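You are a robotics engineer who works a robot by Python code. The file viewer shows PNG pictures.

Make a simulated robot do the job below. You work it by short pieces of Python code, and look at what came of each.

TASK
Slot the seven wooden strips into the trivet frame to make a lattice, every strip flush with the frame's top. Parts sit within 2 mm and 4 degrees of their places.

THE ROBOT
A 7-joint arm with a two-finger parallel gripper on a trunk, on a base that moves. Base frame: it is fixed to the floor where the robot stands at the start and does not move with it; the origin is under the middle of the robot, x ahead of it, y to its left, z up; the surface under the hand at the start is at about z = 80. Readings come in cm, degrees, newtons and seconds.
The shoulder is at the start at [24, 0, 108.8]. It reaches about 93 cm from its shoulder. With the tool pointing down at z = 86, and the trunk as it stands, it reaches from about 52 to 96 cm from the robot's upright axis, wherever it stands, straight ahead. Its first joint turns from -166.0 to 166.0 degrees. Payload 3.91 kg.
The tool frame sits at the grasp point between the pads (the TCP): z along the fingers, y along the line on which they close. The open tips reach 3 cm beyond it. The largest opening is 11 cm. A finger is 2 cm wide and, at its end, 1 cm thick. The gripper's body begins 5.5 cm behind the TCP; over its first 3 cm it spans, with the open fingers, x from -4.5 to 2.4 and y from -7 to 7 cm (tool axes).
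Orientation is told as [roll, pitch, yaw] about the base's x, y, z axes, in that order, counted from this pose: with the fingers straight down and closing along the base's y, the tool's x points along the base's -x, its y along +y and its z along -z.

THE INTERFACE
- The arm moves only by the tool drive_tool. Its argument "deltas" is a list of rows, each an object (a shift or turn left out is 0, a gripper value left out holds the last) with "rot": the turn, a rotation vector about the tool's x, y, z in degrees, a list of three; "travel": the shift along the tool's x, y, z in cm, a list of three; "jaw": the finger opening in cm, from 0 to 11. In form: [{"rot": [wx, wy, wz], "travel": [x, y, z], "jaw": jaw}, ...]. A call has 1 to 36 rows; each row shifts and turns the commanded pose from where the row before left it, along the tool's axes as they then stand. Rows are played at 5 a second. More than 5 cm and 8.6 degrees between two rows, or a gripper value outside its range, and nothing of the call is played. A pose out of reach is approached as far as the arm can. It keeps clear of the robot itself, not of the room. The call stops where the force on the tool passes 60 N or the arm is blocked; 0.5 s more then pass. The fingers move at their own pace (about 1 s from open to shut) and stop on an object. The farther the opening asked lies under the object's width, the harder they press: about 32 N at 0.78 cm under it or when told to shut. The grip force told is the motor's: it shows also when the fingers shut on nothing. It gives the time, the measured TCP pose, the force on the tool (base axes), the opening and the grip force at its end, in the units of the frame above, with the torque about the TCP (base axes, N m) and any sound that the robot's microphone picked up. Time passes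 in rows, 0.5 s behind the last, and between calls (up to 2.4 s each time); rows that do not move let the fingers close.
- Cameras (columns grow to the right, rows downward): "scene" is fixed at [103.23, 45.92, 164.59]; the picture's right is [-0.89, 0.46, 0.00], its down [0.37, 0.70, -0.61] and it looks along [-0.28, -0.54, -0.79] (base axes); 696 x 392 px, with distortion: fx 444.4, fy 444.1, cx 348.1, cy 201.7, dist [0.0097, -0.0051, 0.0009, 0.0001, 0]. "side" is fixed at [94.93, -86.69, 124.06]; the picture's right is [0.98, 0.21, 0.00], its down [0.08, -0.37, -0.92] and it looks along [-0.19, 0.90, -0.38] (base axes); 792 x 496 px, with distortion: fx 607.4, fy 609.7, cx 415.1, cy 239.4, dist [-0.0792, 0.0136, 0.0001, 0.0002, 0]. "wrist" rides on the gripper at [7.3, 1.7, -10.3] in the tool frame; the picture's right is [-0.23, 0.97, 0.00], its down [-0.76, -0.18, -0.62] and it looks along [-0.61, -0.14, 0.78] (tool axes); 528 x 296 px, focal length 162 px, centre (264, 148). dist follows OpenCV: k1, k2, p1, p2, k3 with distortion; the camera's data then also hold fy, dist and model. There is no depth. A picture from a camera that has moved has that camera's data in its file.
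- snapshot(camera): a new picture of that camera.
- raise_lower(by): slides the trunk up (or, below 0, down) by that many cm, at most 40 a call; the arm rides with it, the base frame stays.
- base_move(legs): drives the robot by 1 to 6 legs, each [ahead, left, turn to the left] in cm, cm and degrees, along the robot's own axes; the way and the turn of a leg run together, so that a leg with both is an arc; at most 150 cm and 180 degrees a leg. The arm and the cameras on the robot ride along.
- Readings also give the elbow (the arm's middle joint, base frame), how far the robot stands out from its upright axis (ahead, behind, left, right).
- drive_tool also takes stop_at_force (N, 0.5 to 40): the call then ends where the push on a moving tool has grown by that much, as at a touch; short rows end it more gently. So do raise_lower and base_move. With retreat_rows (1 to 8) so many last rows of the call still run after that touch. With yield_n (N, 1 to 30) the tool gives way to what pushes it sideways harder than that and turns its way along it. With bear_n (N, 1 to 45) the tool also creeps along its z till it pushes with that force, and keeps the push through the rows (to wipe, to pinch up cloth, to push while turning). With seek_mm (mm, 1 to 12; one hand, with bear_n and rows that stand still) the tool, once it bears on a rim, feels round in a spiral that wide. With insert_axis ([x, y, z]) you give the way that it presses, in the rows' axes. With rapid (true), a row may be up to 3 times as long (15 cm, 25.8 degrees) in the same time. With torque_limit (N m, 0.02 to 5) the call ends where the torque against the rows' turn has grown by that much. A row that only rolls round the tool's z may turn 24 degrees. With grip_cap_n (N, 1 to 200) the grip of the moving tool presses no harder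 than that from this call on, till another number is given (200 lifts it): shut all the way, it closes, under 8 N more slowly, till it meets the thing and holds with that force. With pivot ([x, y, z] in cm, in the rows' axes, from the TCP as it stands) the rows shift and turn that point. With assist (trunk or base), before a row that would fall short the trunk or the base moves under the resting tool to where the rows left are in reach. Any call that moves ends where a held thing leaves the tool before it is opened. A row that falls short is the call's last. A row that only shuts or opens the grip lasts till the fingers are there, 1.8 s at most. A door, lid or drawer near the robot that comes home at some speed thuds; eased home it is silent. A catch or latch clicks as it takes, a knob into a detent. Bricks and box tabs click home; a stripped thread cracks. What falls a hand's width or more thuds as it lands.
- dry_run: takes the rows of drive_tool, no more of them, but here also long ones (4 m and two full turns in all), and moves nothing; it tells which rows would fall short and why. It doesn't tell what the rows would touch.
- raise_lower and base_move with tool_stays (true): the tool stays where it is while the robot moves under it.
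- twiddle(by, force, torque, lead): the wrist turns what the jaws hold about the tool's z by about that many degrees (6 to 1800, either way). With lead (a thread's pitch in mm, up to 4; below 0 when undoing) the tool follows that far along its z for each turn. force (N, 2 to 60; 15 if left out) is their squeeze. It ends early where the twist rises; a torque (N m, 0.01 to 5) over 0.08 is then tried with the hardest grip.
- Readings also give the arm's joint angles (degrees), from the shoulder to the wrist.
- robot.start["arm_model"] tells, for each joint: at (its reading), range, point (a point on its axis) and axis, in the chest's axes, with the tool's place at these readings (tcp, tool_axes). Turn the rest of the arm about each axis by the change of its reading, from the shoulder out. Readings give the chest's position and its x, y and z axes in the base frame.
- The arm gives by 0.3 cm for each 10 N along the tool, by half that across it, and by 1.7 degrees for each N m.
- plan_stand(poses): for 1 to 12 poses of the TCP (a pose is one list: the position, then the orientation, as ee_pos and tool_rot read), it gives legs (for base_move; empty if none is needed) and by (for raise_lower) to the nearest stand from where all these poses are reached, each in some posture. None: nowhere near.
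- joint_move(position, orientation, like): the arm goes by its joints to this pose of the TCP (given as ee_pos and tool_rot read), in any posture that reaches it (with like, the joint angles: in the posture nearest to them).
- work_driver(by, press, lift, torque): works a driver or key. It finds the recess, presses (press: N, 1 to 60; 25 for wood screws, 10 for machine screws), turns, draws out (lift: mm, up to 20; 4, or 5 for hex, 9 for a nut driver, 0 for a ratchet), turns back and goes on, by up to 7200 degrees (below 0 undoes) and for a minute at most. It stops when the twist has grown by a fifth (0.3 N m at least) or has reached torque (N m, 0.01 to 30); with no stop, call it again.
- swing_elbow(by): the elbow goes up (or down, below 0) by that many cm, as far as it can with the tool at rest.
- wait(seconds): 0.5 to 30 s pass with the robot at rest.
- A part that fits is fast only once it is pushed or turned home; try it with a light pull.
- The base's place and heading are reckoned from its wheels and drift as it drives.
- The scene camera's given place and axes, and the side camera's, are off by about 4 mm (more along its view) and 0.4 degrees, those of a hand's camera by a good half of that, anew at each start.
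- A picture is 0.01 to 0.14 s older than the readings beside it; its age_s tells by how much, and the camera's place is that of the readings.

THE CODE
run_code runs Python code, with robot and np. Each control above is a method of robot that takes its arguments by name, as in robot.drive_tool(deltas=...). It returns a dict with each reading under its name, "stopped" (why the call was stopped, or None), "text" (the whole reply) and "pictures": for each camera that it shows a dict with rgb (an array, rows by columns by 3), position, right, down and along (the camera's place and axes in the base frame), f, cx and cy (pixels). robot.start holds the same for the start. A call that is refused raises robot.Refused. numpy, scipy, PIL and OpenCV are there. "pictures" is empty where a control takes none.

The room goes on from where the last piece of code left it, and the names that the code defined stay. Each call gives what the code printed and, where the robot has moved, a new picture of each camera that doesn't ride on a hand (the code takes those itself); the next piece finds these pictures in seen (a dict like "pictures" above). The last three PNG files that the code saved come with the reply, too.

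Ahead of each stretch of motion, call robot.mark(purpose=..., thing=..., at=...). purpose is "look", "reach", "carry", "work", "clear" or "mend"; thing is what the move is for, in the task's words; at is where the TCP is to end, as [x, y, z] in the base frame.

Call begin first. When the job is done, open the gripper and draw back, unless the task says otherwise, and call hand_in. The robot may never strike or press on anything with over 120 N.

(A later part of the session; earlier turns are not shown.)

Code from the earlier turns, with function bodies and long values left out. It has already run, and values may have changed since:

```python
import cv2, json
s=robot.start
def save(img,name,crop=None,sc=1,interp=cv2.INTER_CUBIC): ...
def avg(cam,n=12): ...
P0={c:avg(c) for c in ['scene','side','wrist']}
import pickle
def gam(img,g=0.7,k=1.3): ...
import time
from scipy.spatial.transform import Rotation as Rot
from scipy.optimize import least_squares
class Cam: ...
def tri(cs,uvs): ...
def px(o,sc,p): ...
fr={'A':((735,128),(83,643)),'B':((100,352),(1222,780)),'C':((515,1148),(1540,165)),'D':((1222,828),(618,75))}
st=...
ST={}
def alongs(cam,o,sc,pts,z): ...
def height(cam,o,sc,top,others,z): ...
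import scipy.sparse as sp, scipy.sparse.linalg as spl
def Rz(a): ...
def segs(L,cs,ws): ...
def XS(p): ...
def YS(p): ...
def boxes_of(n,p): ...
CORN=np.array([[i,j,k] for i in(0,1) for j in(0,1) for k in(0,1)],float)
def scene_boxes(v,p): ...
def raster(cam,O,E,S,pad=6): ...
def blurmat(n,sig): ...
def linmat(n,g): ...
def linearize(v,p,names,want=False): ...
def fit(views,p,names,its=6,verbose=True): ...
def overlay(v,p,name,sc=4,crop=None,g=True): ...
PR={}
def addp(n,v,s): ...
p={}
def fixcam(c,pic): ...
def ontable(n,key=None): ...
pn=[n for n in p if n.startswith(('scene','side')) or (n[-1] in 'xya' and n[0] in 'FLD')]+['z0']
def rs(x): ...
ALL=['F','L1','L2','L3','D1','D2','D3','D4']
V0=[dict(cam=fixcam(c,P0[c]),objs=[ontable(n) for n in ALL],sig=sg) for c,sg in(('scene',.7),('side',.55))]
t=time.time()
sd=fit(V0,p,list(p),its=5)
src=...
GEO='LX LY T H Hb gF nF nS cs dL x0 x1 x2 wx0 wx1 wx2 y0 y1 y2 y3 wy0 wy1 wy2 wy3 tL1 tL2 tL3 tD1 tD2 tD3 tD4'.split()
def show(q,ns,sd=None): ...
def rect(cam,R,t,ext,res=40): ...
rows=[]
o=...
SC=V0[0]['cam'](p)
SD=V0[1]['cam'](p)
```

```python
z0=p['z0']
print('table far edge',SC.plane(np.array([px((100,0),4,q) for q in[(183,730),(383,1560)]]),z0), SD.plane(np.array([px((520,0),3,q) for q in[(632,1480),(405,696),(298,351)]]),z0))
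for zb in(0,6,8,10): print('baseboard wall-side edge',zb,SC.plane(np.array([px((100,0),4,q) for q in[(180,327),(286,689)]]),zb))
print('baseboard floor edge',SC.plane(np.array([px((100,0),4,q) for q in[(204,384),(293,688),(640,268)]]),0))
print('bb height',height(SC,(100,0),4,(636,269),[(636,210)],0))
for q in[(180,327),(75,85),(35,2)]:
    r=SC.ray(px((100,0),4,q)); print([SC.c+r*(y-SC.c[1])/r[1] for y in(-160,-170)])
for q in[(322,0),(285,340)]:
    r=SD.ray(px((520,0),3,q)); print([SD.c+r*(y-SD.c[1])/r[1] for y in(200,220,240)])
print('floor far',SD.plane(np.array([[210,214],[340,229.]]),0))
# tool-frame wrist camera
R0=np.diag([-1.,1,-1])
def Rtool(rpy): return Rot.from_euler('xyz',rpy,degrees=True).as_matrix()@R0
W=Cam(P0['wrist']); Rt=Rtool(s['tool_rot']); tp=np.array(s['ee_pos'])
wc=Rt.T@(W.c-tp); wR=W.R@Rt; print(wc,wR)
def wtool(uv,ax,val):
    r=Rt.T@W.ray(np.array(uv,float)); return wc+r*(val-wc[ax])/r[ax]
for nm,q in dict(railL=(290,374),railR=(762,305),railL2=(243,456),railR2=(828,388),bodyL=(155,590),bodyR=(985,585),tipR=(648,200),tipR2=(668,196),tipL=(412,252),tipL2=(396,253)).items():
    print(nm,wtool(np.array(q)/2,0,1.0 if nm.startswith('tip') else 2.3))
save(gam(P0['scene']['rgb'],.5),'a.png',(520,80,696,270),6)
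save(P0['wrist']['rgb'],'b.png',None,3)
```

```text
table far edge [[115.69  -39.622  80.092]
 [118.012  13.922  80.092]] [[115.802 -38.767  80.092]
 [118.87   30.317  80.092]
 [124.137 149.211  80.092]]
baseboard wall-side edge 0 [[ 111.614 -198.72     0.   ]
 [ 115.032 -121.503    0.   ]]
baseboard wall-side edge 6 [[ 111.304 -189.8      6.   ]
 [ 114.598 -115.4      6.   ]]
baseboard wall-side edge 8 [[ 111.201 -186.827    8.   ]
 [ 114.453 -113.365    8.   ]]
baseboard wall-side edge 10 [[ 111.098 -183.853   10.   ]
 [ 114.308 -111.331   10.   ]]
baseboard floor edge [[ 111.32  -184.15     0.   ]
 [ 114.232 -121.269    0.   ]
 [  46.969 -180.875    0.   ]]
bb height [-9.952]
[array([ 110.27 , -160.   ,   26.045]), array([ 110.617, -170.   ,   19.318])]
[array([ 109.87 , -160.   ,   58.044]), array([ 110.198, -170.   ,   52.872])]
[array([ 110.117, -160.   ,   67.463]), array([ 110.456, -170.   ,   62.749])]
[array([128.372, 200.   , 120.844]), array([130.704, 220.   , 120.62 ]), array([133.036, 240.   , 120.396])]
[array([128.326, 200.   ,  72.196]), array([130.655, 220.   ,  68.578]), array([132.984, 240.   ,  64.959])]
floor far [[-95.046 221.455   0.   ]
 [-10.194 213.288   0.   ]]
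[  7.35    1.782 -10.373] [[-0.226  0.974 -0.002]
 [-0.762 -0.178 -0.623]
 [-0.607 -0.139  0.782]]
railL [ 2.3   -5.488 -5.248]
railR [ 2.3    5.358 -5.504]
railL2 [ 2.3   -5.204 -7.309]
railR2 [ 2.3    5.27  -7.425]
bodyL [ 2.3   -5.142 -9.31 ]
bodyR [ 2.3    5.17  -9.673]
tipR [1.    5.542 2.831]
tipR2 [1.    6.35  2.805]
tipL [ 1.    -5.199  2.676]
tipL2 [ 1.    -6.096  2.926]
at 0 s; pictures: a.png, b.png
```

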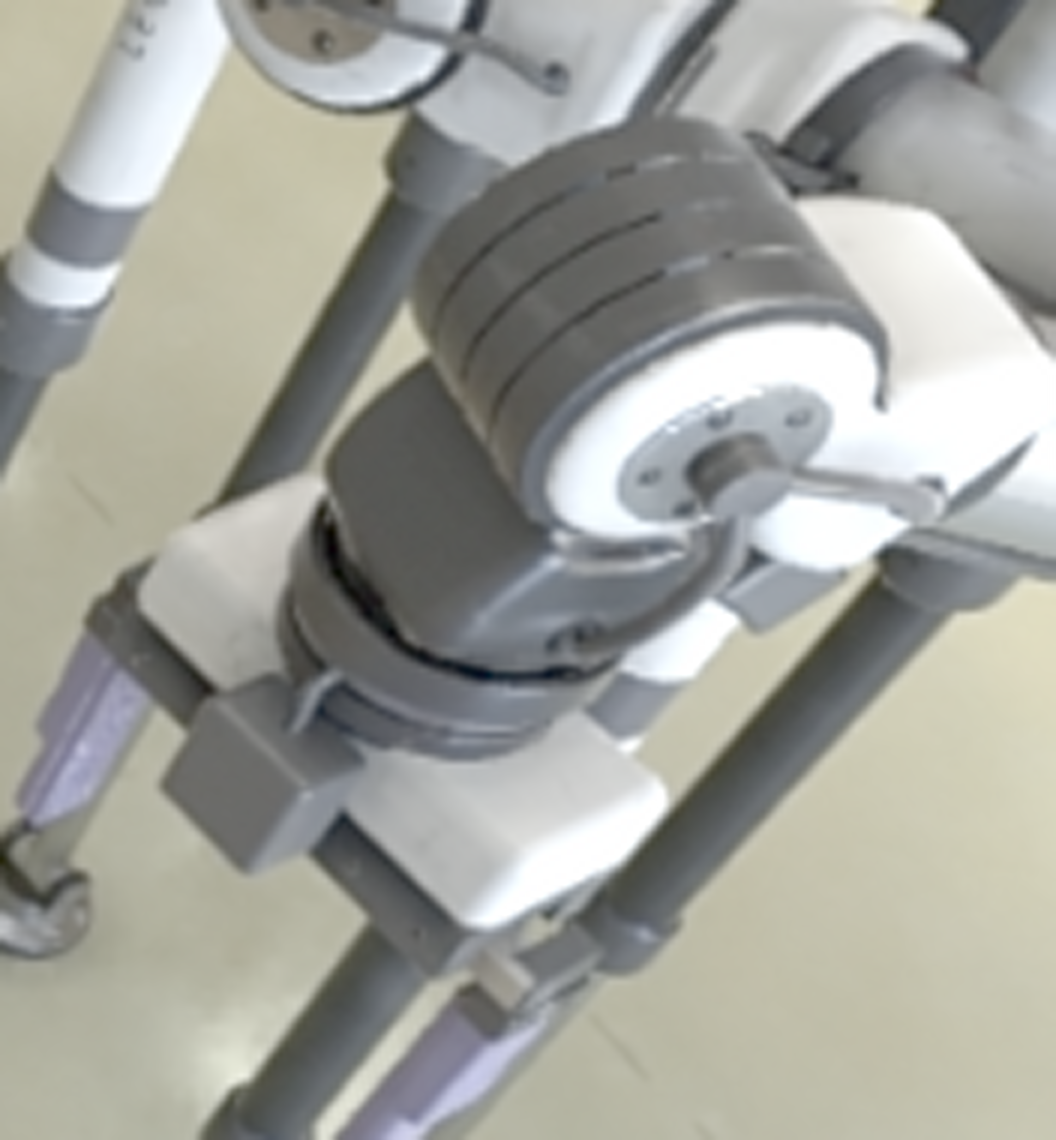

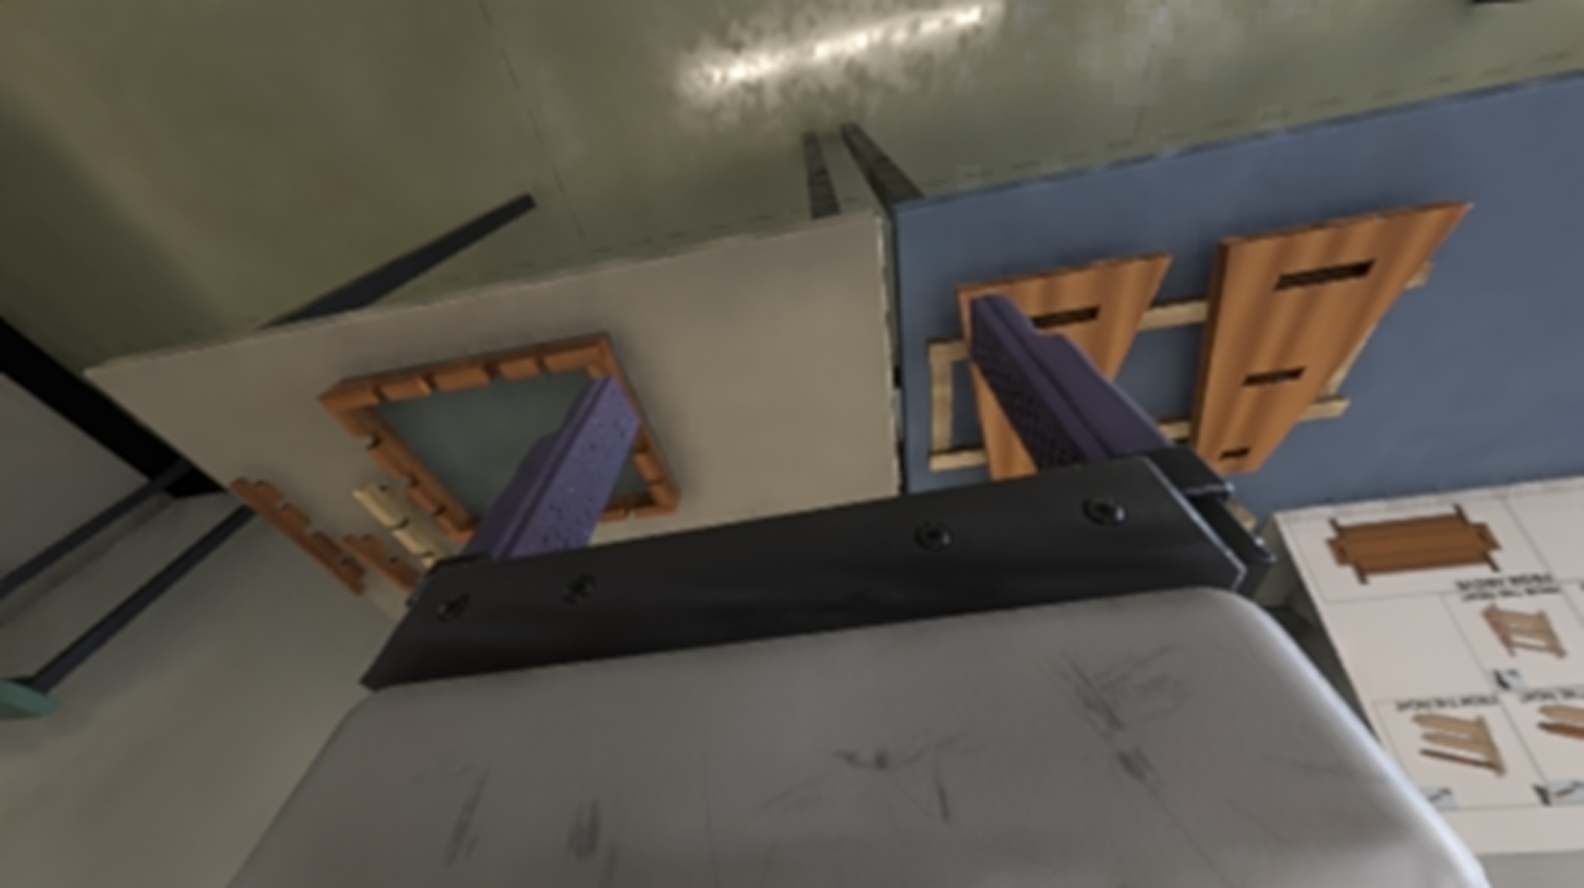

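```python
AM=s['arm_model']; q0=np.array(AM['at']); QP=np.array(AM['point']); QA=np.array(AM['axis']); QA/=np.linalg.norm(QA,axis=1)[:,None]; QR=np.array(AM['range'])
def fk(q):
    R=np.eye(3); t=np.zeros(3); pts=[]
    for i in range(7):
        pts.append(R@QP[i]+t)
        Ri=Rot.from_rotvec(QA[i]*np.radians(q[i]-q0[i])).as_matrix(); t=t+R@(QP[i]-Ri@QP[i]); R=R@Ri
    return R@np.array(AM['tcp'])+t, R@np.array(AM['tool_axes']).T, np.array(pts)
for q4 in(2,10,20,30,40,60,120,130,140,147):
    q=q0.copy(); q[3]=q4; P=fk(q)[2]; print(q4,round(np.linalg.norm(P[5]-P[1]),1),end='; ')
print()
GU={'L':0.55,'D':-1.65}
SLOT={'L3':'x0','L1':'x1','L2':'x2','D1':'y0','D2':'y1','D3':'y2','D4':'y3'}
def grasp_xy(n): return (Rz(p[n+'a'])@[GU[n[0]],0,0])[:2]+[p[n+'x'],p[n+'y']]
def place_xy(n):
    l=[p[SLOT[n]],GU['L'],0] if n[0]=='L' else [GU['D'],p[SLOT[n]],0]
    return (Rz(p['Fa'])@l)[:2]+[p['Fx'],p['Fy']]
for n in SLOT: print(n,grasp_xy(n),place_xy(n))
def rpy_of(R): return Rot.from_matrix(R@R0.T).as_euler('xyz',degrees=True)
for lean in(0,5,10):
    R3=Rot.from_euler('y',-lean,degrees=True).as_matrix()@Rtool([0,0,88.9])
    g3=np.r_[grasp_xy('L3'),81.5]-R3[:,2]*2.3
    poses=[list(g3)+list(rpy_of(R3)),[*grasp_xy('L2'),83.8,0,0,82],[*grasp_xy('L1'),83.8,0,0,-4.6],[*grasp_xy('D1'),83.8,0,0,-7],[*place_xy('L3'),84.8,0,0,87.4],[*place_xy('L3'),90,0,0,87.4],[*place_xy('D2'),84.8,0,0,-2.6],[*place_xy('D3'),84.8,0,0,-2.6],[*place_xy('D1'),84.8,0,0,177.4]]
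    poses=[[float(x) for x in a] for a in poses]
    print(lean,R3[:,2],robot.plan_stand(poses=poses)['text'])
```

```text
2 72.1; 10 72.3; 20 72.1; 30 71.4; 40 70.1; 60 65.9; 120 42.1; 130 36.8; 140 31.3; 147 27.2; 
L3 [113.232  -2.359] [67.103 -2.135]
L1 [ 85.069 -22.152] [72.099 -2.362]
L2 [104.118 -21.044] [76.374 -2.557]
D1 [ 79.49  -34.029] [69.506 -9.688]
D2 [ 86.012 -28.37 ] [69.719 -4.994]
D3 [97.623 12.368] [69.974  0.6  ]
D4 [100.653  -7.131] [70.164  4.785]
0 [ 0.  0. -1.] legs: [[30.0, -7.5, 0.0]]
by: -30.0
5 [ 0.087  0.    -0.996] legs: [[30.0, -7.5, 0.0]]
by: -30.0
10 [ 0.174  0.    -0.985] legs: [[30.0, -7.5, 0.0]]
by: -30.0
at 0 s; pictures: scene, side
```

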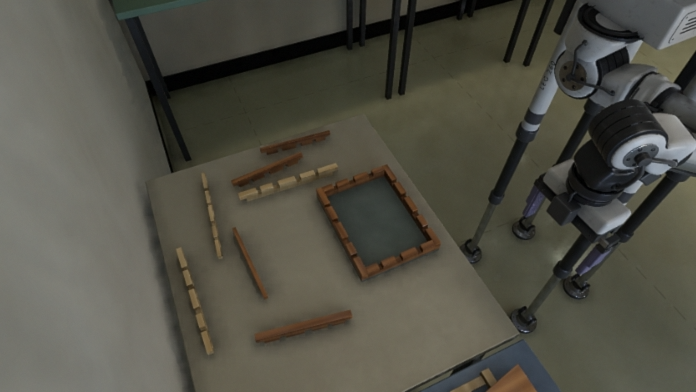

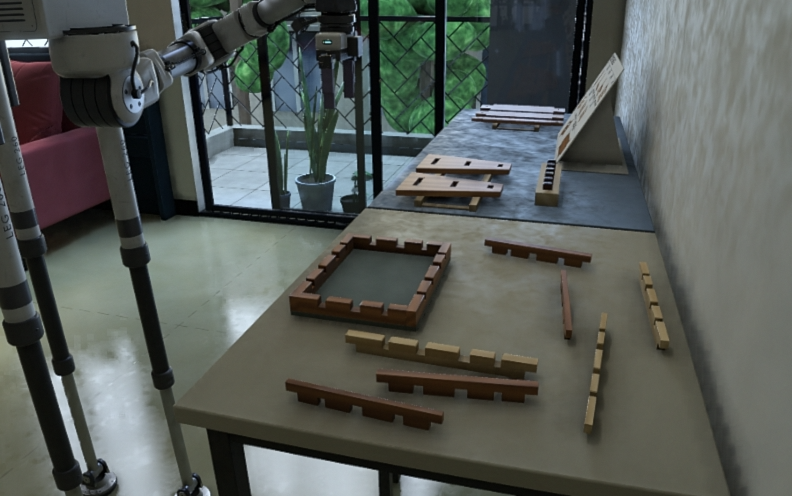

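```python
GU={'L':0.3,'D':-1.65}
print('feet',SC.plane(np.array([[471,253],[523,229],[523,320],[576,288.]]),1))
def rows_from(poses,R,t,jaws=None):
    rows=[]
    for i,(R2,t2) in enumerate(poses):
        r={'rot':[float(x) for x in Rot.from_matrix(R.T@R2).as_rotvec(degrees=True)],'travel':[float(x) for x in R.T@(t2-t)]}
        if jaws is not None and jaws[i] is not None: r['jaw']=float(jaws[i])
        rows.append(r); R,t=R2,t2
    return rows
def RT(yaw,lean=0): return Rot.from_euler('y',-lean,degrees=True).as_matrix()@Rtool([0,0,yaw])
sh=np.array([18,-20,0.])
YAW={'L1':(-4.6,87.4),'L2':(82.1,87.4),'L3':(88.9,87.4),'D4':(91.3,-2.6),'D2':(3.65,-2.6),'D1':(-6.8,177.4),'D3':(167.5,-2.6)}
for seq in(['L1','L2','L3'],['D4','D2','D1','D3']):
    poses=[];lab=[]
    for n in seq:
        ln=8 if n=='L3' else 0; Rg=RT(YAW[n][0],ln); g=np.r_[grasp_xy(n),81.5]-Rg[:,2]*2.3; pl=np.r_[place_xy(n),84.8]; Rp=RT(YAW[n][1])
        up=np.array([0,0,6.])
        poses+=[(Rg,g+up-sh),(Rg,g-sh),(Rg,g+up-sh),(RT(np.mean(YAW[n])),(g+pl)/2+up-sh),(Rp,pl+up-sh),(Rp,pl-sh),(Rp,pl+up-sh)]
    print(robot.dry_run(deltas=rows_from(poses,Rt,tp))['text'])
```

```text
feet [[ 13.257 -16.526   1.   ]
 [-14.386 -15.943   1.   ]
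 [ 13.6    16.601   1.   ]
 [-14.167  15.855   1.   ]]
every row is in reach
every row is in reach
at 0 s; pictures: scene, side
```

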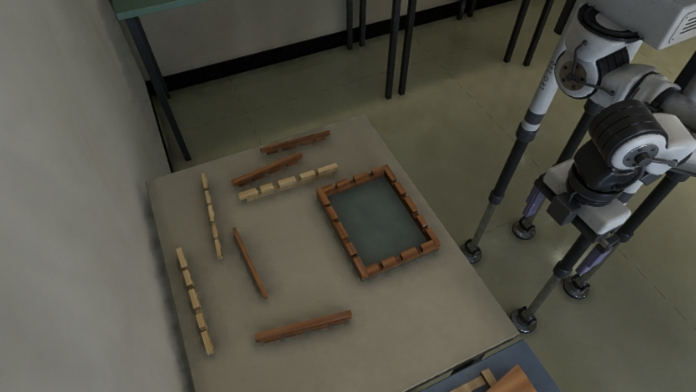

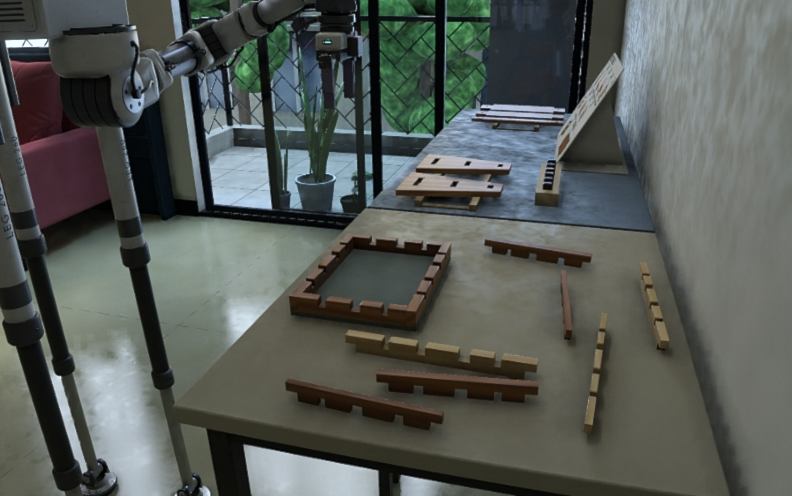

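```python
OBS={}
def brief(r):
    print({k:r[k] for k in('stopped','t','ee_pos','tool_rot','force','moment','width','gripper_force','joint angles','chest position') if k in r})
    for l in r['text'].split('\n'):
        if l.split(':')[0] not in('t','ee_pos','tool_rot','force','moment','width','gripper_force','joint angles','elbow','trunk travel left (down, up)','robot x, y, heading','stands out','chest position','chest axes'): print('  >',l)
def avg(cam,n=6):
    acc=0
    for i in range(n):
        q=robot.snapshot(camera=cam)['pictures'][cam]; acc=acc+q['rgb'].astype(np.float32)
    q=dict(q); q['rgb']=acc/n; return q
def observe(key,r):
    OBS[key]={'r':{k:v for k,v in r.items() if k!='pictures'},'wrist':avg('wrist',4),'scene':avg('scene',2),'side':avg('side',2)}
    pickle.dump(OBS[key],open('obs_%s.pkl'%key,'wb')); return OBS[key]
robot.mark(purpose='reach',thing='thick light strip',at=[74.0,6.6,106.4])
r=robot.base_move(legs=[[18,-20,0]]); print(r['text'])
o=observe('stand',r); print({k:v for k,v in o['wrist'].items() if k!='rgb'})
save(gam(o['wrist']['rgb'],.8,1.2),'a.png',None,3)
```

```text
t: 2.0
ee_pos: [73.81, 6.86, 106.39]
tool_rot: [0.0, 0.1, 0.0]
force: [-0.8, -0.4, -0.7]
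moment: [0.01, 0.02, 0.0]
width: 11.02
gripper_force: 0.0
joint angles: [-95.3, 94.9, 64.9, 113.4, 74.8, 110.8, 158.1]
elbow: [41.51, 16.27, 113.55]
trunk travel left (down, up): [-60.3, 7.9]
robot x, y, heading: [17.96, -20.12, -0.0]
stands out: [60.9, 34.0, 42.3, 34.0]
chest position: [31.7, -19.84, 108.69]
chest axes: [[1.0, 0.0008, -0.0014], [-0.0008, 1.0, 0.0015], [0.0014, -0.0015, 1.0]]
{'position': array([ 66.46,   8.59, 116.78]), 'right': array([0.227, 0.974, 0.001]), 'down': array([ 0.763, -0.178,  0.621]), 'along': array([ 0.605, -0.14 , -0.784]), 'f': 161.7, 'cx': 264.0, 'cy': 148.0, 'age_s': 0.036}
at 2 s; pictures: scene, side, a.png
```

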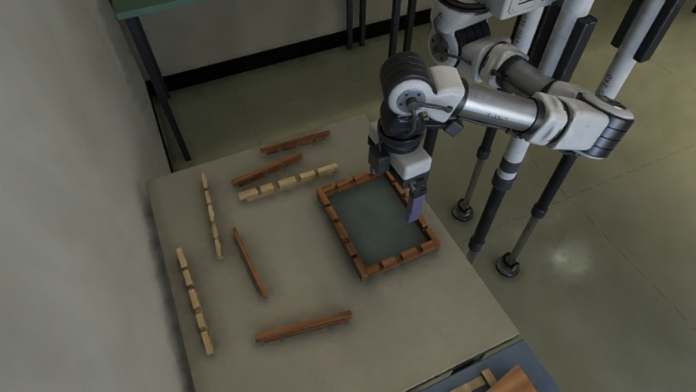

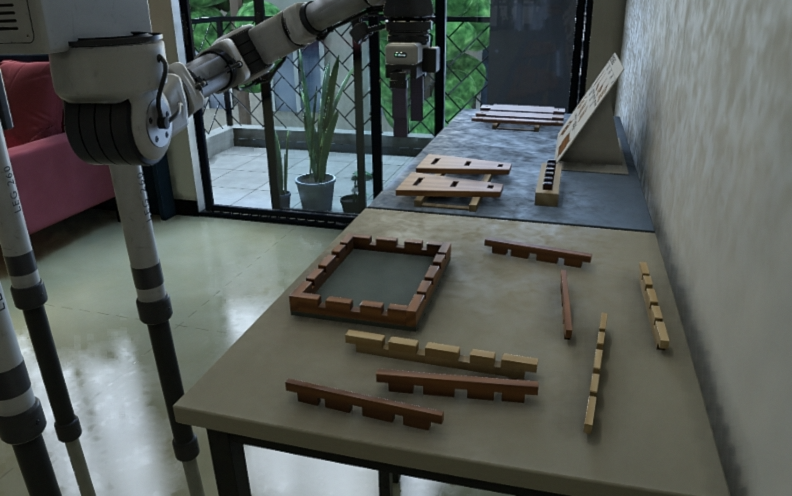

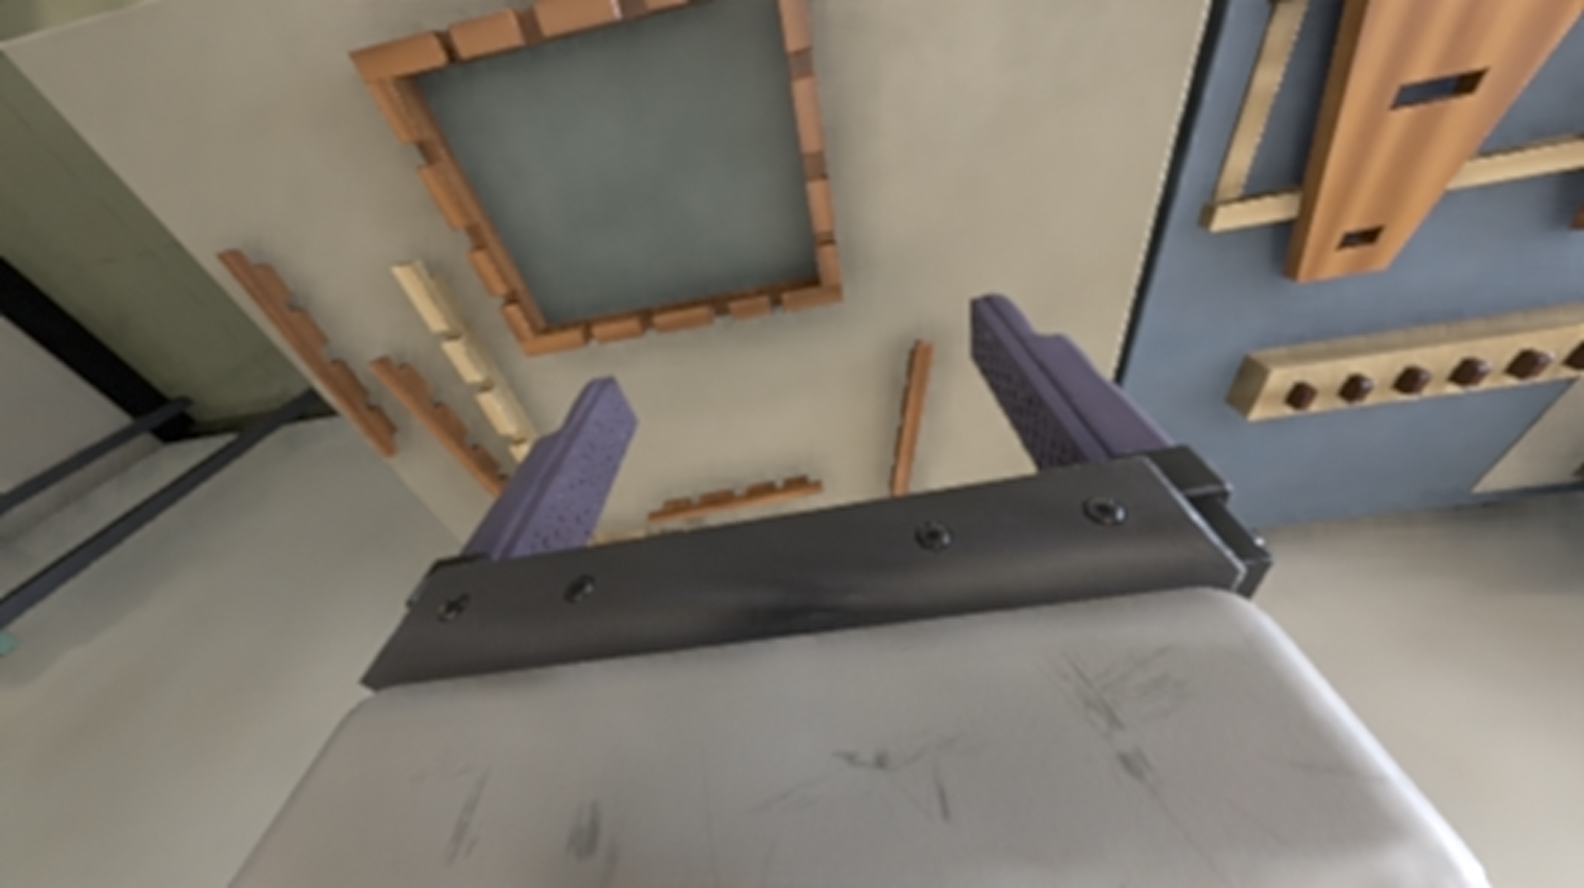

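```python
wc=np.array([7.35,1.73,-10.36]); wR=Cam(P0['wrist']).R@R0
def tool_meas(key):
    W=Cam(OBS[key]['wrist']); R=W.R.T@wR; return R,W.c-R@wc
for i in range(3): addp('wr%d'%i,0,.3); addp('wt%d'%i,0,.2 if i<2 else .35)
addp('wf',0,.3)
def toolpose(key,sp_=.03,sr=.05):
    R,t=tool_meas(key)
    if key+'_t0' not in p:
        for i in range(3): addp(key+'_t%d'%i,0,sp_); addp(key+'_r%d'%i,0,sr)
    return lambda p:(Rot.from_rotvec([p[key+'_r%d'%i] for i in range(3)],degrees=True).as_matrix()@R,t+[p[key+'_t%d'%i] for i in range(3)])
def wcam_at(pic,R,t,p):
    A=wR@R.T; c=Cam(dict(pic,position=t+R@wc,right=A[0],down=A[1],along=A[2]),[p['wr%d'%i] for i in range(3)],[p['wt%d'%i] for i in range(3)])
    c.fx+=p['wf']; c.fy+=p['wf']; return c
def wristcam(key):
    tf=toolpose(key); pic=OBS[key]['wrist']; return lambda p: wcam_at(pic,*tf(p),p)
def hullmask(m,cam,X,grow=2):
    X=X[(X-cam.c)@cam.R[2]>.5]
    h=cv2.convexHull(np.round(cam.proj(X)-.5).astype(np.int32)); cv2.fillConvexPoly(m,h,0); cv2.polylines(m,[h],True,0,2*grow)
def boxpts(b): b=np.array(b,float); return b[:3]+CORN*(b[3:]-b[:3])
def fingerboxes(w):
    B=[]
    for sg in(-1,1): B+=[[-1,sg*w/2,-5.5,1,sg*(w/2+1),3],[-1,sg*w/2,-5.5,1,sg*(w/2+1.5),.2]]
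    return B
def wristmask(key):
    cam=wcam_at(OBS[key]['wrist'],np.eye(3),np.zeros(3),p); m=np.ones((296,528),np.uint8)
    poly=np.array([(430,555),(1180,435),(1240,480),(1285,565),(1265,600),(1500,890),(215,890),(350,680)])/3
    cv2.fillPoly(m,[np.round(poly).astype(np.int32)],0)
    for b in fingerboxes(OBS[key]['r']['width']): hullmask(m,cam,boxpts(b))
    return m>0
def wview(key,objs): return dict(cam=wristcam(key),objs=objs,sig=.65,gamma=1.6,mask=wristmask(key),S=3,band=9,g=7,key=key,c='wrist')
toolpose('stand',.2,.15)
addp('ox',0,.6);addp('oy',0,.6);addp('oa',0,.4)
def fixcam(c,pic):
    def f(p):
        k=Cam(pic,[p[c+'r%d'%i] for i in range(3)],[p[c+'t%d'%i] for i in range(3)]); Q=Rz(p['oa']); o=np.array([18,-20,0.])
        k.c=Q@(k.c-o)+o+[p['ox'],p['oy'],0]; k.R=k.R@Q.T; return k
    return f
for v,c in zip(V0,('scene','side')): v['cam']=fixcam(c,P0[c]); v['c']=c; v['key']='start'
VW=[wview('stand',[ontable(n) for n in('F','L1','D2','D3','D4')])]
overlay(VW[0],p,'a.png',3,g=False)
sd=fit(V0+VW,p,list(p),its=8); show(p,list(p),sd)
overlay(VW[0],p,'b.png',4,g=False)
for fl in(0,180):
    q=dict(p); q['D4a']+=fl; print(fl,linearize(dict(VW[0],objs=[ontable('D4')]),q,[])['rms'])
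cam=wcam_at(OBS['stand']['wrist'],np.eye(3),np.zeros(3),p)
im=cv2.resize(OBS['stand']['wrist']['rgb'],None,fx=8,fy=8,interpolation=cv2.INTER_CUBIC)
for sg in(-1,1):
    U=cam.proj(np.array([[1,sg*5.51,-4],[1,sg*5.51,3],[-1,sg*5.51,3],[-1,sg*5.51,-4]]))*8
    cv2.polylines(im,[np.round(U).astype(np.int32)],False,(0,255,255),1)
save(im,'c.png',(160*8,90*8,380*8,190*8))
```

```text
0 [2.37  2.617 4.987] step 0.170 wr0
1 [2.371 2.618 4.857] step 0.170 wr0
2 [2.37  2.62  4.693] step 0.100 wr0
3 [2.37  2.62  4.563] step 0.084 wr0
4 [2.369 2.62  4.509] step 0.044 wr0
5 [2.369 2.622 4.484] step 0.027 wr1
6 [2.371 2.621 4.444] step 0.053 D3x
7 [2.37  2.622 4.39 ] step 0.078 D3x
LX=18.730(0.078) LY=24.720(0.103) T=1.368(0.008) H=2.370(0.011) Hb=0.981(0.008) cs=0.148(0.021) dL=-0.000(0.002) x0=-4.396(0.020) x1=0.602(0.008) x2=4.883(0.021) wx0=1.205(0.015) wx1=1.500(0.015) wx2=0.935(0.012) y0=-6.881(0.029) y1=-2.184(0.012) y2=3.412(0.016) y3=7.602(0.033) wy0=0.898(0.012) wy1=1.233(0.013) wy2=1.499(0.014) wy3=0.941(0.014) tL1=1.404(0.009) tL2=0.799(0.007) tL3=1.107(0.009) tD1=0.751(0.014) tD2=1.051(0.011) tD3=1.356(0.021) tD4=0.773(0.015) z0=80.055(0.223) scener0=0.307(0.042) scenet0=0.005(0.261) scener1=0.277(0.088) scenet1=0.055(0.234) scener2=-0.065(0.112) scenet2=0.244(0.403) sider0=0.085(0.014) sidet0=0.027(0.257) sider1=-0.190(0.124) sidet1=0.048(0.215) sider2=-0.231(0.053) sidet2=0.148(0.416) Fx=71.634(0.283) Fy=-2.876(0.267) Fa=-2.757(0.249) D1x=77.925(0.319) D1y=-33.823(0.314) D1a=173.030(0.253) D2x=87.741(0.313) D2y=-28.283(0.315) D2a=3.501(0.253) L1x=84.619(0.302) L1y=-22.120(0.300) L1a=-4.715(0.251) D3x=96.197(0.303) D3y=12.679(0.301) D3a=167.377(0.259) D4x=100.750(0.305) D4y=-5.543(0.313) D4a=91.137(0.256) L2x=104.129(0.322) L2y=-21.656(0.336) L2a=81.919(0.250) L3x=113.355(0.327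) L3y=-3.002(0.343) L3a=88.703(0.250) gF=-0.000(0.002) nF=0.024(0.009) nS=0.028(0.007) wr0=0.678(0.157) wt0=-0.024(0.191) wr1=-0.103(0.194) wt1=0.024(0.184) wr2=0.009(0.210) wt2=-0.213(0.259) wf=0.230(0.267) stand_t0=-0.029(0.190) stand_r0=-0.017(0.136) stand_t1=-0.018(0.191) stand_r1=-0.167(0.136) stand_t2=0.070(0.177) stand_r2=0.020(0.143) ox=0.086(0.338) oy=0.118(0.383) oa=-0.135(0.248)
0 2.931661615163255
180 3.7311426758427837
at 2 s; pictures: a.png, b.png, c.png
```

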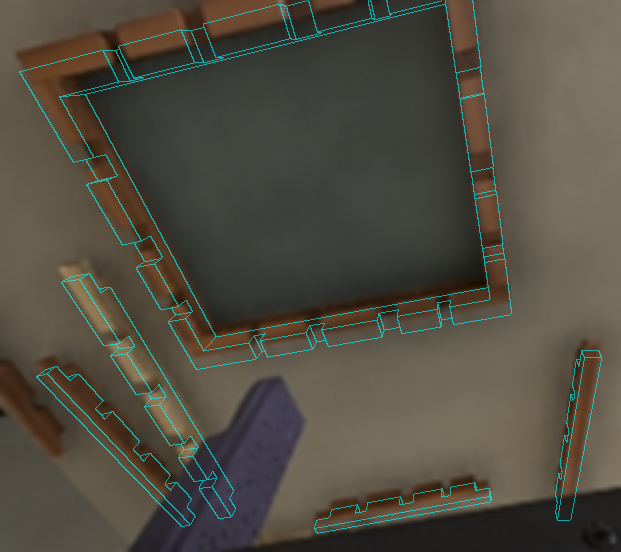

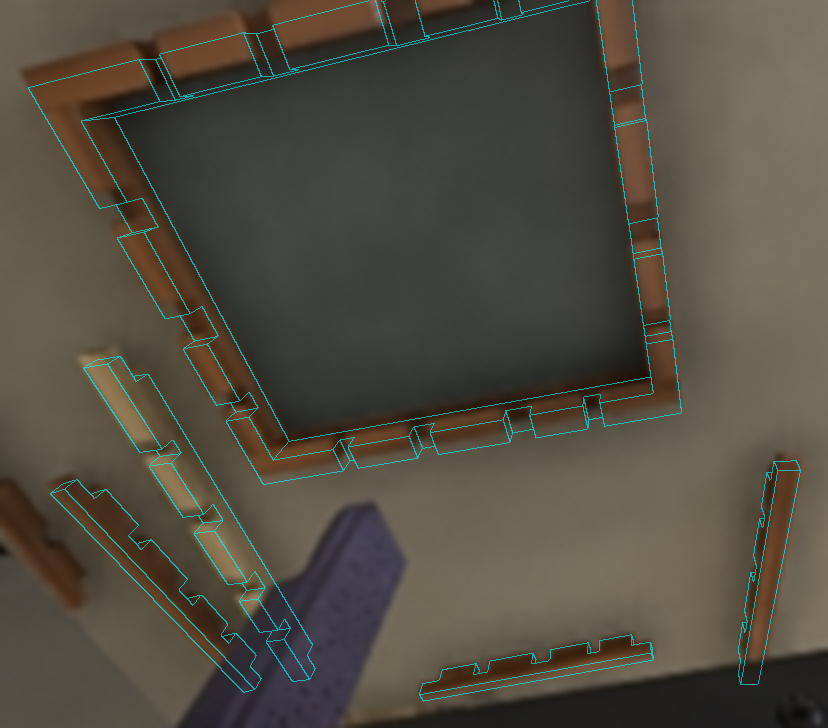

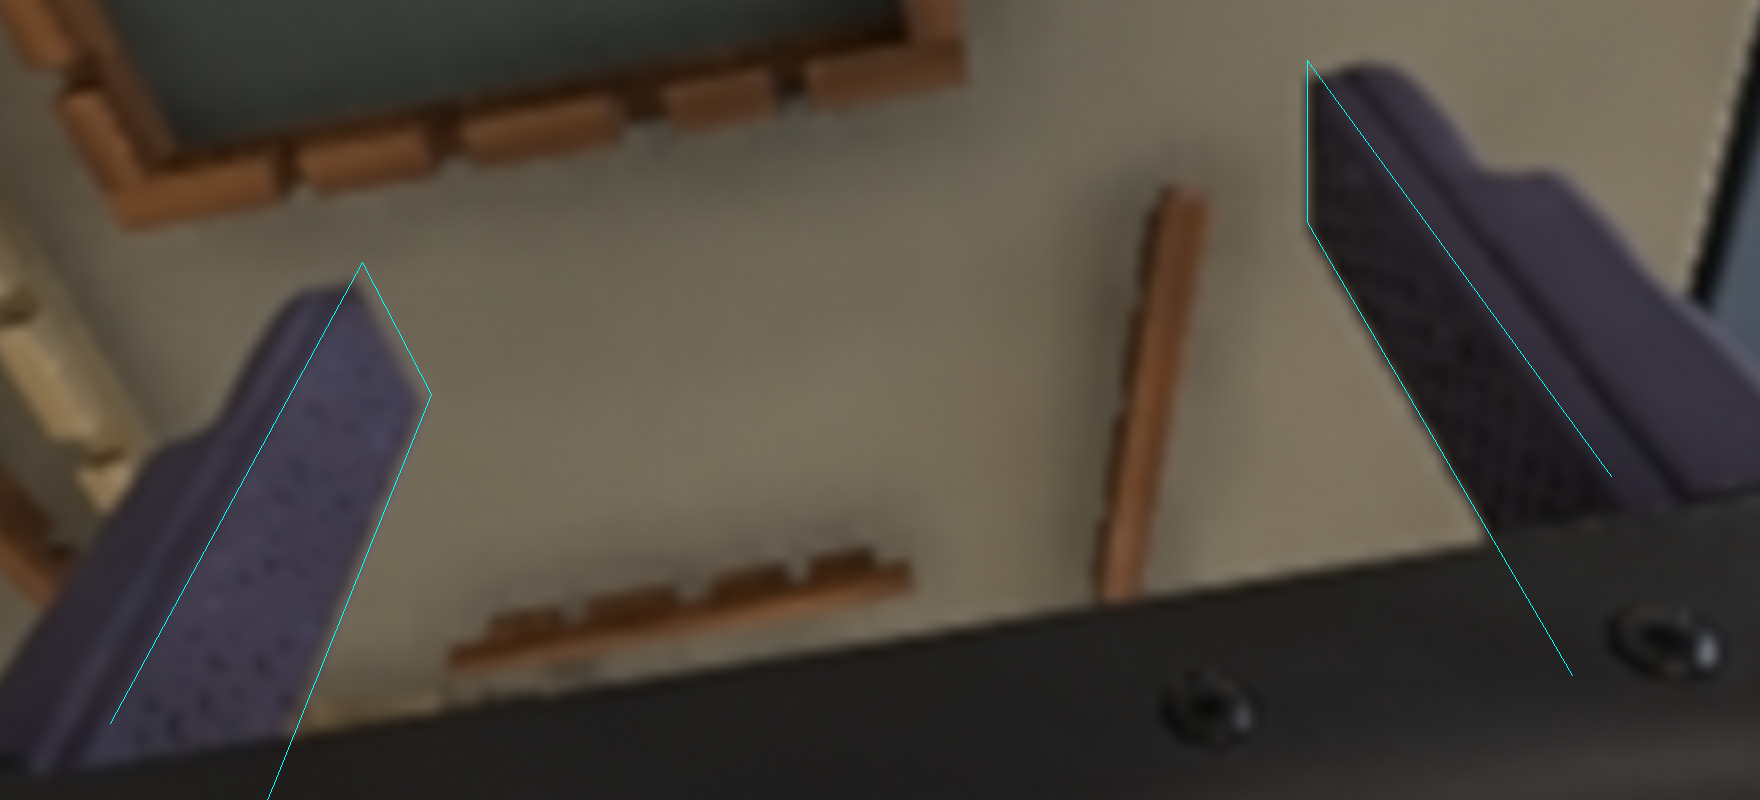

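```python
for n in p:
    if n.startswith(('wr','wt','wf','stand_')): p[n]=0
def objpt(n,l,q): R,t=ontable(n)[1](q); return R@np.array(l)+t
pts=[('F',[-p['LX']/2,-p['LY']/2,0],(351,52)),('F',[p['LX']/2,-p['LY']/2,0],(527,356)),('F',[p['LX']/2,p['LY']/2,0],(843,300)),('D4',[-p['LX']/2,0,0],(648,518)),('D4',[p['LX']/2,0,0],(823,488)),('D3',[p['LX']/2,0,0],(927,343)),('L1',[-p['LY']/2,0,0],(401,266))]
cf=VW[0]['cam']; ns=['stand_t0','stand_t1','stand_t2','stand_r0','stand_r1','stand_r2']
def rs(x):
    q=dict(p); q.update(zip(ns,x)); c=cf(q); return np.concatenate([c.proj(objpt(n,l,q))-np.array(u)/3 for n,l,u in pts])
o=least_squares(rs,np.zeros(6)); print(o.x,o.fun); p.update(zip(ns,o.x))
for n in ns: PR[n]=(0,3)
sd=fit(VW,p,ns,its=8); show(p,ns,sd); overlay(VW[0],p,'a.png',4,g=False)
ims=[]
for key,ob,(R,t) in(('start',P0,(R0,np.array([56.03,26.63,106.43]))),('stand',OBS['stand'],tool_meas('stand'))):
    row=[]
    for c in('scene','side'):
        cam=fixcam(c,ob[c])(p); im=cv2.resize(gam(ob[c]['rgb'],.55),None,fx=8,fy=8,interpolation=cv2.INTER_CUBIC)
        for sg in(-1,1):
            U=cam.proj(np.array([[1,sg*5.51,-4],[1,sg*5.51,3],[-1,sg*5.51,3],[-1,sg*5.51,-4]])@R.T+t)*8
            cv2.polylines(im,[np.round(U).astype(np.int32)],False,(255,0,0),1)
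        u=(cam.proj(t)*8).astype(int); row.append(im[u[1]-320:u[1]+340,u[0]-400:u[0]+400])
    ims.append(np.hstack(row))
save(np.vstack(ims),'b.png')
```

```text
[ 0.944 -0.059  0.501 -0.191 -0.242 -0.207] [-0.366  0.015  0.422 -0.179  0.215 -0.169  0.114  0.545 -0.114 -0.148 -0.46   0.289  0.304 -0.213]
0 [3.159] step 0.118 stand_r1
1 [2.872] step 0.089 stand_r1
2 [2.777] step 0.021 stand_r0
3 [2.765] step 0.009 stand_r0
4 [2.766] step 0.002 stand_r1
stand_t0=1.031(0.026) stand_t1=-0.093(0.025) stand_t2=0.355(0.023) stand_r0=-0.056(0.052) stand_r1=0.022(0.055) stand_r2=-0.201(0.024)
at 2 s; pictures: a.png, b.png
```

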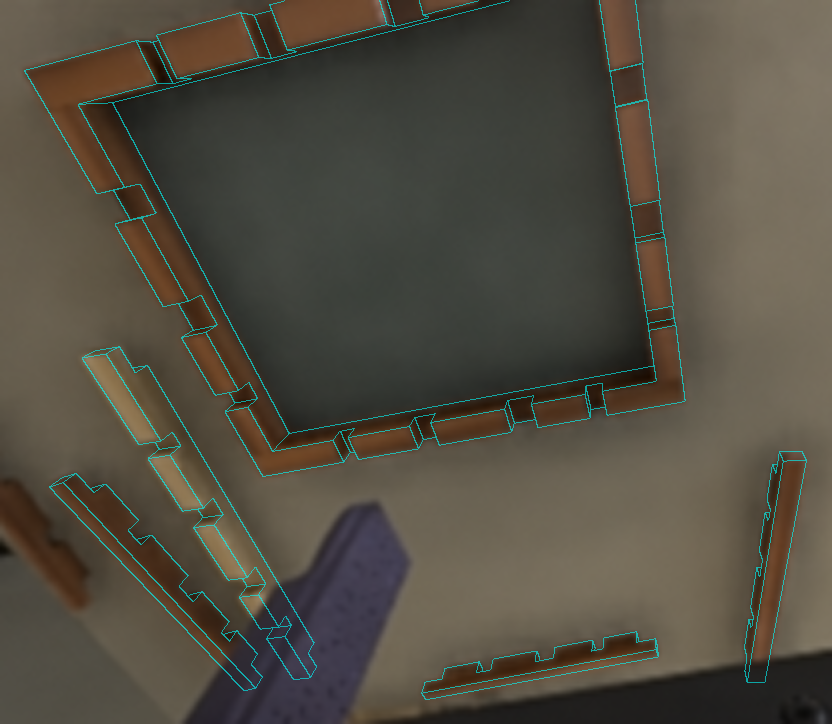

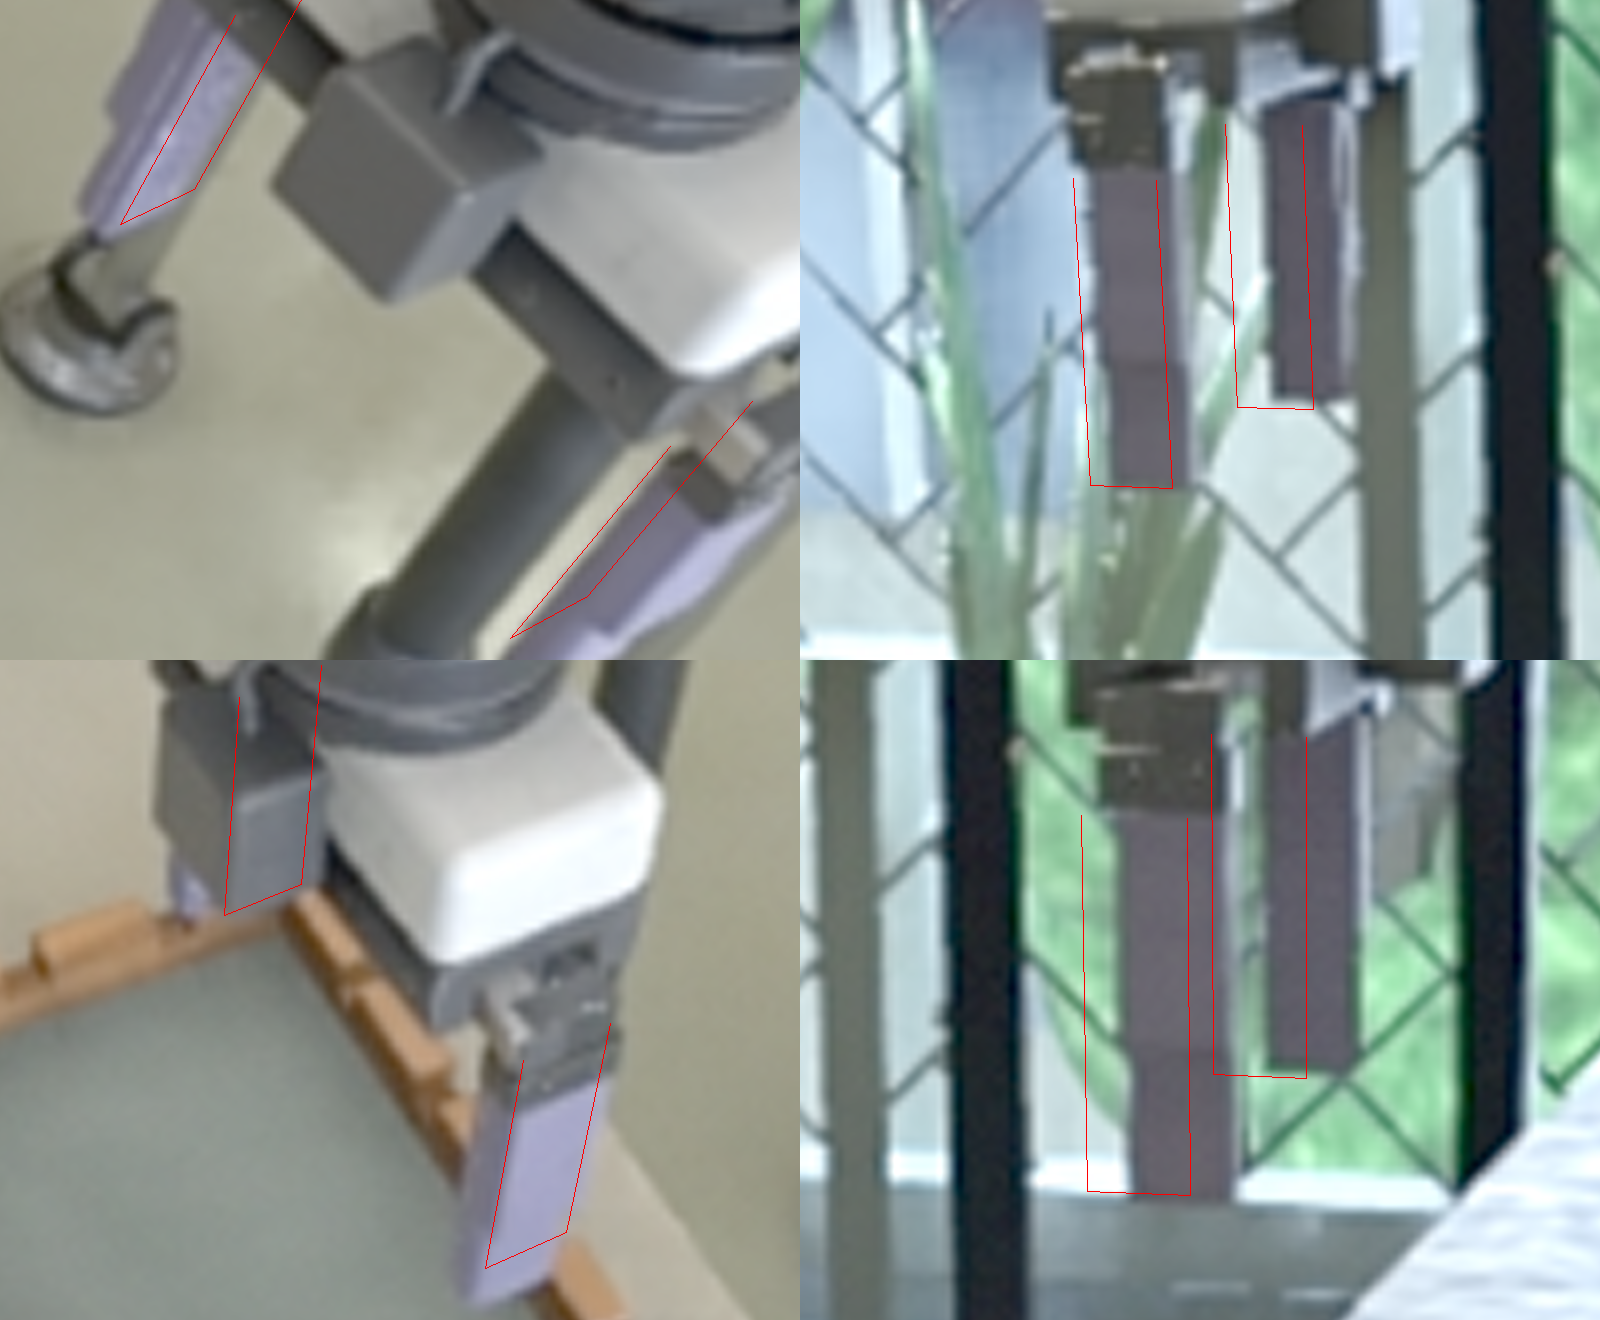

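```python
for i in range(3): PR['stand_t%d'%i]=(0,.15); PR['stand_r%d'%i]=(0,.12)
PR['z0']=(80.0,.3)
sd=fit(V0+VW,p,list(p),its=8); show(p,list(p),sd)
src2=r'''
from scipy.ndimage import gaussian_filter1d
def plan(wps,vmax=4.0,wmax=7.6,rnd=2.0,acc=1.3):
    """wps: [x,y,z,yaw,lean]; corners rounded, eased ends"""
    Wp=np.array(wps,float); k=vmax/wmax
    pts=[Wp[0]]
    def ln(d): return max(np.linalg.norm(d[:3]),np.linalg.norm(d[3:])*k)
    for i in range(1,len(Wp)-1):
        a=Wp[i-1]-Wp[i]; b=Wp[i+1]-Wp[i]
        A=Wp[i]+a*min(.5,rnd*2/ln(a)); B=Wp[i]+b*min(.5,rnd*2/ln(b))
        for u in np.linspace(0,1,20): pts.append((1-u)**2*A+2*u*(1-u)*Wp[i]+u*u*B)
    pts.append(Wp[-1]); pts=np.array(pts); S_=np.r_[0,np.cumsum([ln(d)+1e-9 for d in np.diff(pts,axis=0)])]
    n=1
    while True:
        i=np.arange(n); v=np.minimum(vmax,acc*np.minimum(i+.5,n-i-.5))
        if v.sum()>=S_[-1]: break
        n+=1
    ss=np.cumsum(v)/v.sum()*S_[-1]
    return np.stack([np.interp(ss,S_,pts[:,j]) for j in range(5)],1)
def rows_of(path,jaws=None):
    return rows_from([(RT(q[3],q[4]),np.array(q[:3])) for q in path],RT(CMD[3],CMD[4]),CMD[:3],jaws)
LOG=[]
def play(path,jaws=None,**kw):
    global CMD
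    r=robot.drive_tool(deltas=rows_of(path,jaws),**kw); CMD=np.array(path[-1],float); brief(r)
    print('  cmd',CMD,'meas-cmd',np.array(r['ee_pos'])-CMD[:3]); LOG.append((CMD.copy(),{k:v for k,v in r.items() if k!='pictures'}))
    return r
'''
open('lib2.py','w').write(src2); exec(src2)
CMD=np.array([73.95,6.7,106.4,0,0])
g=grasp_xy('L1'); zg=p['z0']+3+.6
path=plan([CMD,[*g,zg+8,p['L1a'],0],[*g,zg+4.2,p['L1a'],0]]); print(path)
print(robot.dry_run(deltas=rows_of(path))['text'])
```

```text
0 [2.37  2.621 2.764] step 0.987 stand_t0
1 [2.365 2.623 2.752] step 0.296 stand_t0
2 [2.366 2.624 2.752] step 0.089 stand_t0
3 [2.365 2.624 2.748] step 0.027 D3x
4 [2.365 2.624 2.749] step 0.009 D3x
5 [2.365 2.625 2.748] step 0.004 wf
6 [2.365 2.625 2.748] step 0.002 wf
LX=18.740(0.075) LY=24.745(0.099) T=1.377(0.007) H=2.367(0.011) Hb=0.981(0.007) cs=0.135(0.020) dL=-0.000(0.002) x0=-4.399(0.019) x1=0.601(0.007) x2=4.882(0.020) wx0=1.218(0.014) wx1=1.506(0.014) wx2=0.932(0.012) y0=-6.885(0.028) y1=-2.181(0.011) y2=3.417(0.016) y3=7.607(0.031) wy0=0.892(0.011) wy1=1.220(0.012) wy2=1.497(0.013) wy3=0.936(0.014) tL1=1.406(0.009) tL2=0.800(0.007) tL3=1.108(0.009) tD1=0.753(0.014) tD2=1.053(0.011) tD3=1.362(0.019) tD4=0.761(0.015) z0=79.952(0.190) scener0=0.304(0.041) scenet0=0.119(0.260) scener1=0.294(0.087) scenet1=0.045(0.226) scener2=-0.025(0.111) scenet2=0.334(0.399) sider0=0.089(0.013) sidet0=-0.045(0.257) sider1=-0.153(0.124) sidet1=0.142(0.191) sider2=-0.210(0.053) sidet2=0.120(0.411) Fx=70.755(0.259) Fy=-2.834(0.239) Fa=-2.510(0.242) D1x=77.178(0.299) D1y=-33.768(0.287) D1a=173.280(0.247) D2x=86.978(0.291) D2y=-28.183(0.287) D2a=3.760(0.246) L1x=83.822(0.279) L1y=-22.029(0.272) L1a=-4.454(0.244) D3x=95.264(0.275) D3y=12.833(0.272) D3a=167.620(0.252) D4x=99.899(0.278) D4y=-5.377(0.284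) D4a=91.413(0.250) L2x=103.345(0.298) L2y=-21.483(0.308) L2a=82.158(0.243) L3x=112.499(0.299) L3y=-2.778(0.314) L3a=88.947(0.244) gF=-0.000(0.002) nF=0.020(0.009) nS=0.029(0.007) wr0=0.049(0.123) wt0=0.006(0.190) wr1=0.032(0.177) wt1=0.140(0.180) wr2=0.072(0.200) wt2=-0.156(0.242) wf=0.258(0.227) stand_t0=0.043(0.146) stand_r0=-0.011(0.112) stand_t1=-0.007(0.146) stand_r1=0.006(0.112) stand_t2=0.071(0.139) stand_r2=0.006(0.116) ox=-0.606(0.322) oy=0.024(0.374) oa=0.064(0.243)
[[ 74.133   6.184 106.133  -0.08    0.   ]
 [ 74.68    4.635 105.334  -0.32    0.   ]
 [ 75.593   2.054 104.001  -0.72    0.   ]
 [ 76.717  -1.122 102.36   -1.212   0.   ]
 [ 77.841  -4.299 100.72   -1.704   0.   ]
 [ 78.964  -7.475  99.08   -2.196   0.   ]
 [ 80.088 -10.652  97.439  -2.688   0.   ]
 [ 81.212 -13.828  95.799  -3.18    0.   ]
 [ 82.335 -17.005  94.158  -3.672   0.   ]
 [ 83.442 -20.134  92.425  -4.157   0.   ]
 [ 84.097 -21.984  90.181  -4.443   0.   ]
 [ 84.121 -22.053  88.361  -4.454   0.   ]
 [ 84.121 -22.053  87.752  -4.454   0.   ]]
every row is in reach
at 2 s; pictures: scene, side
```

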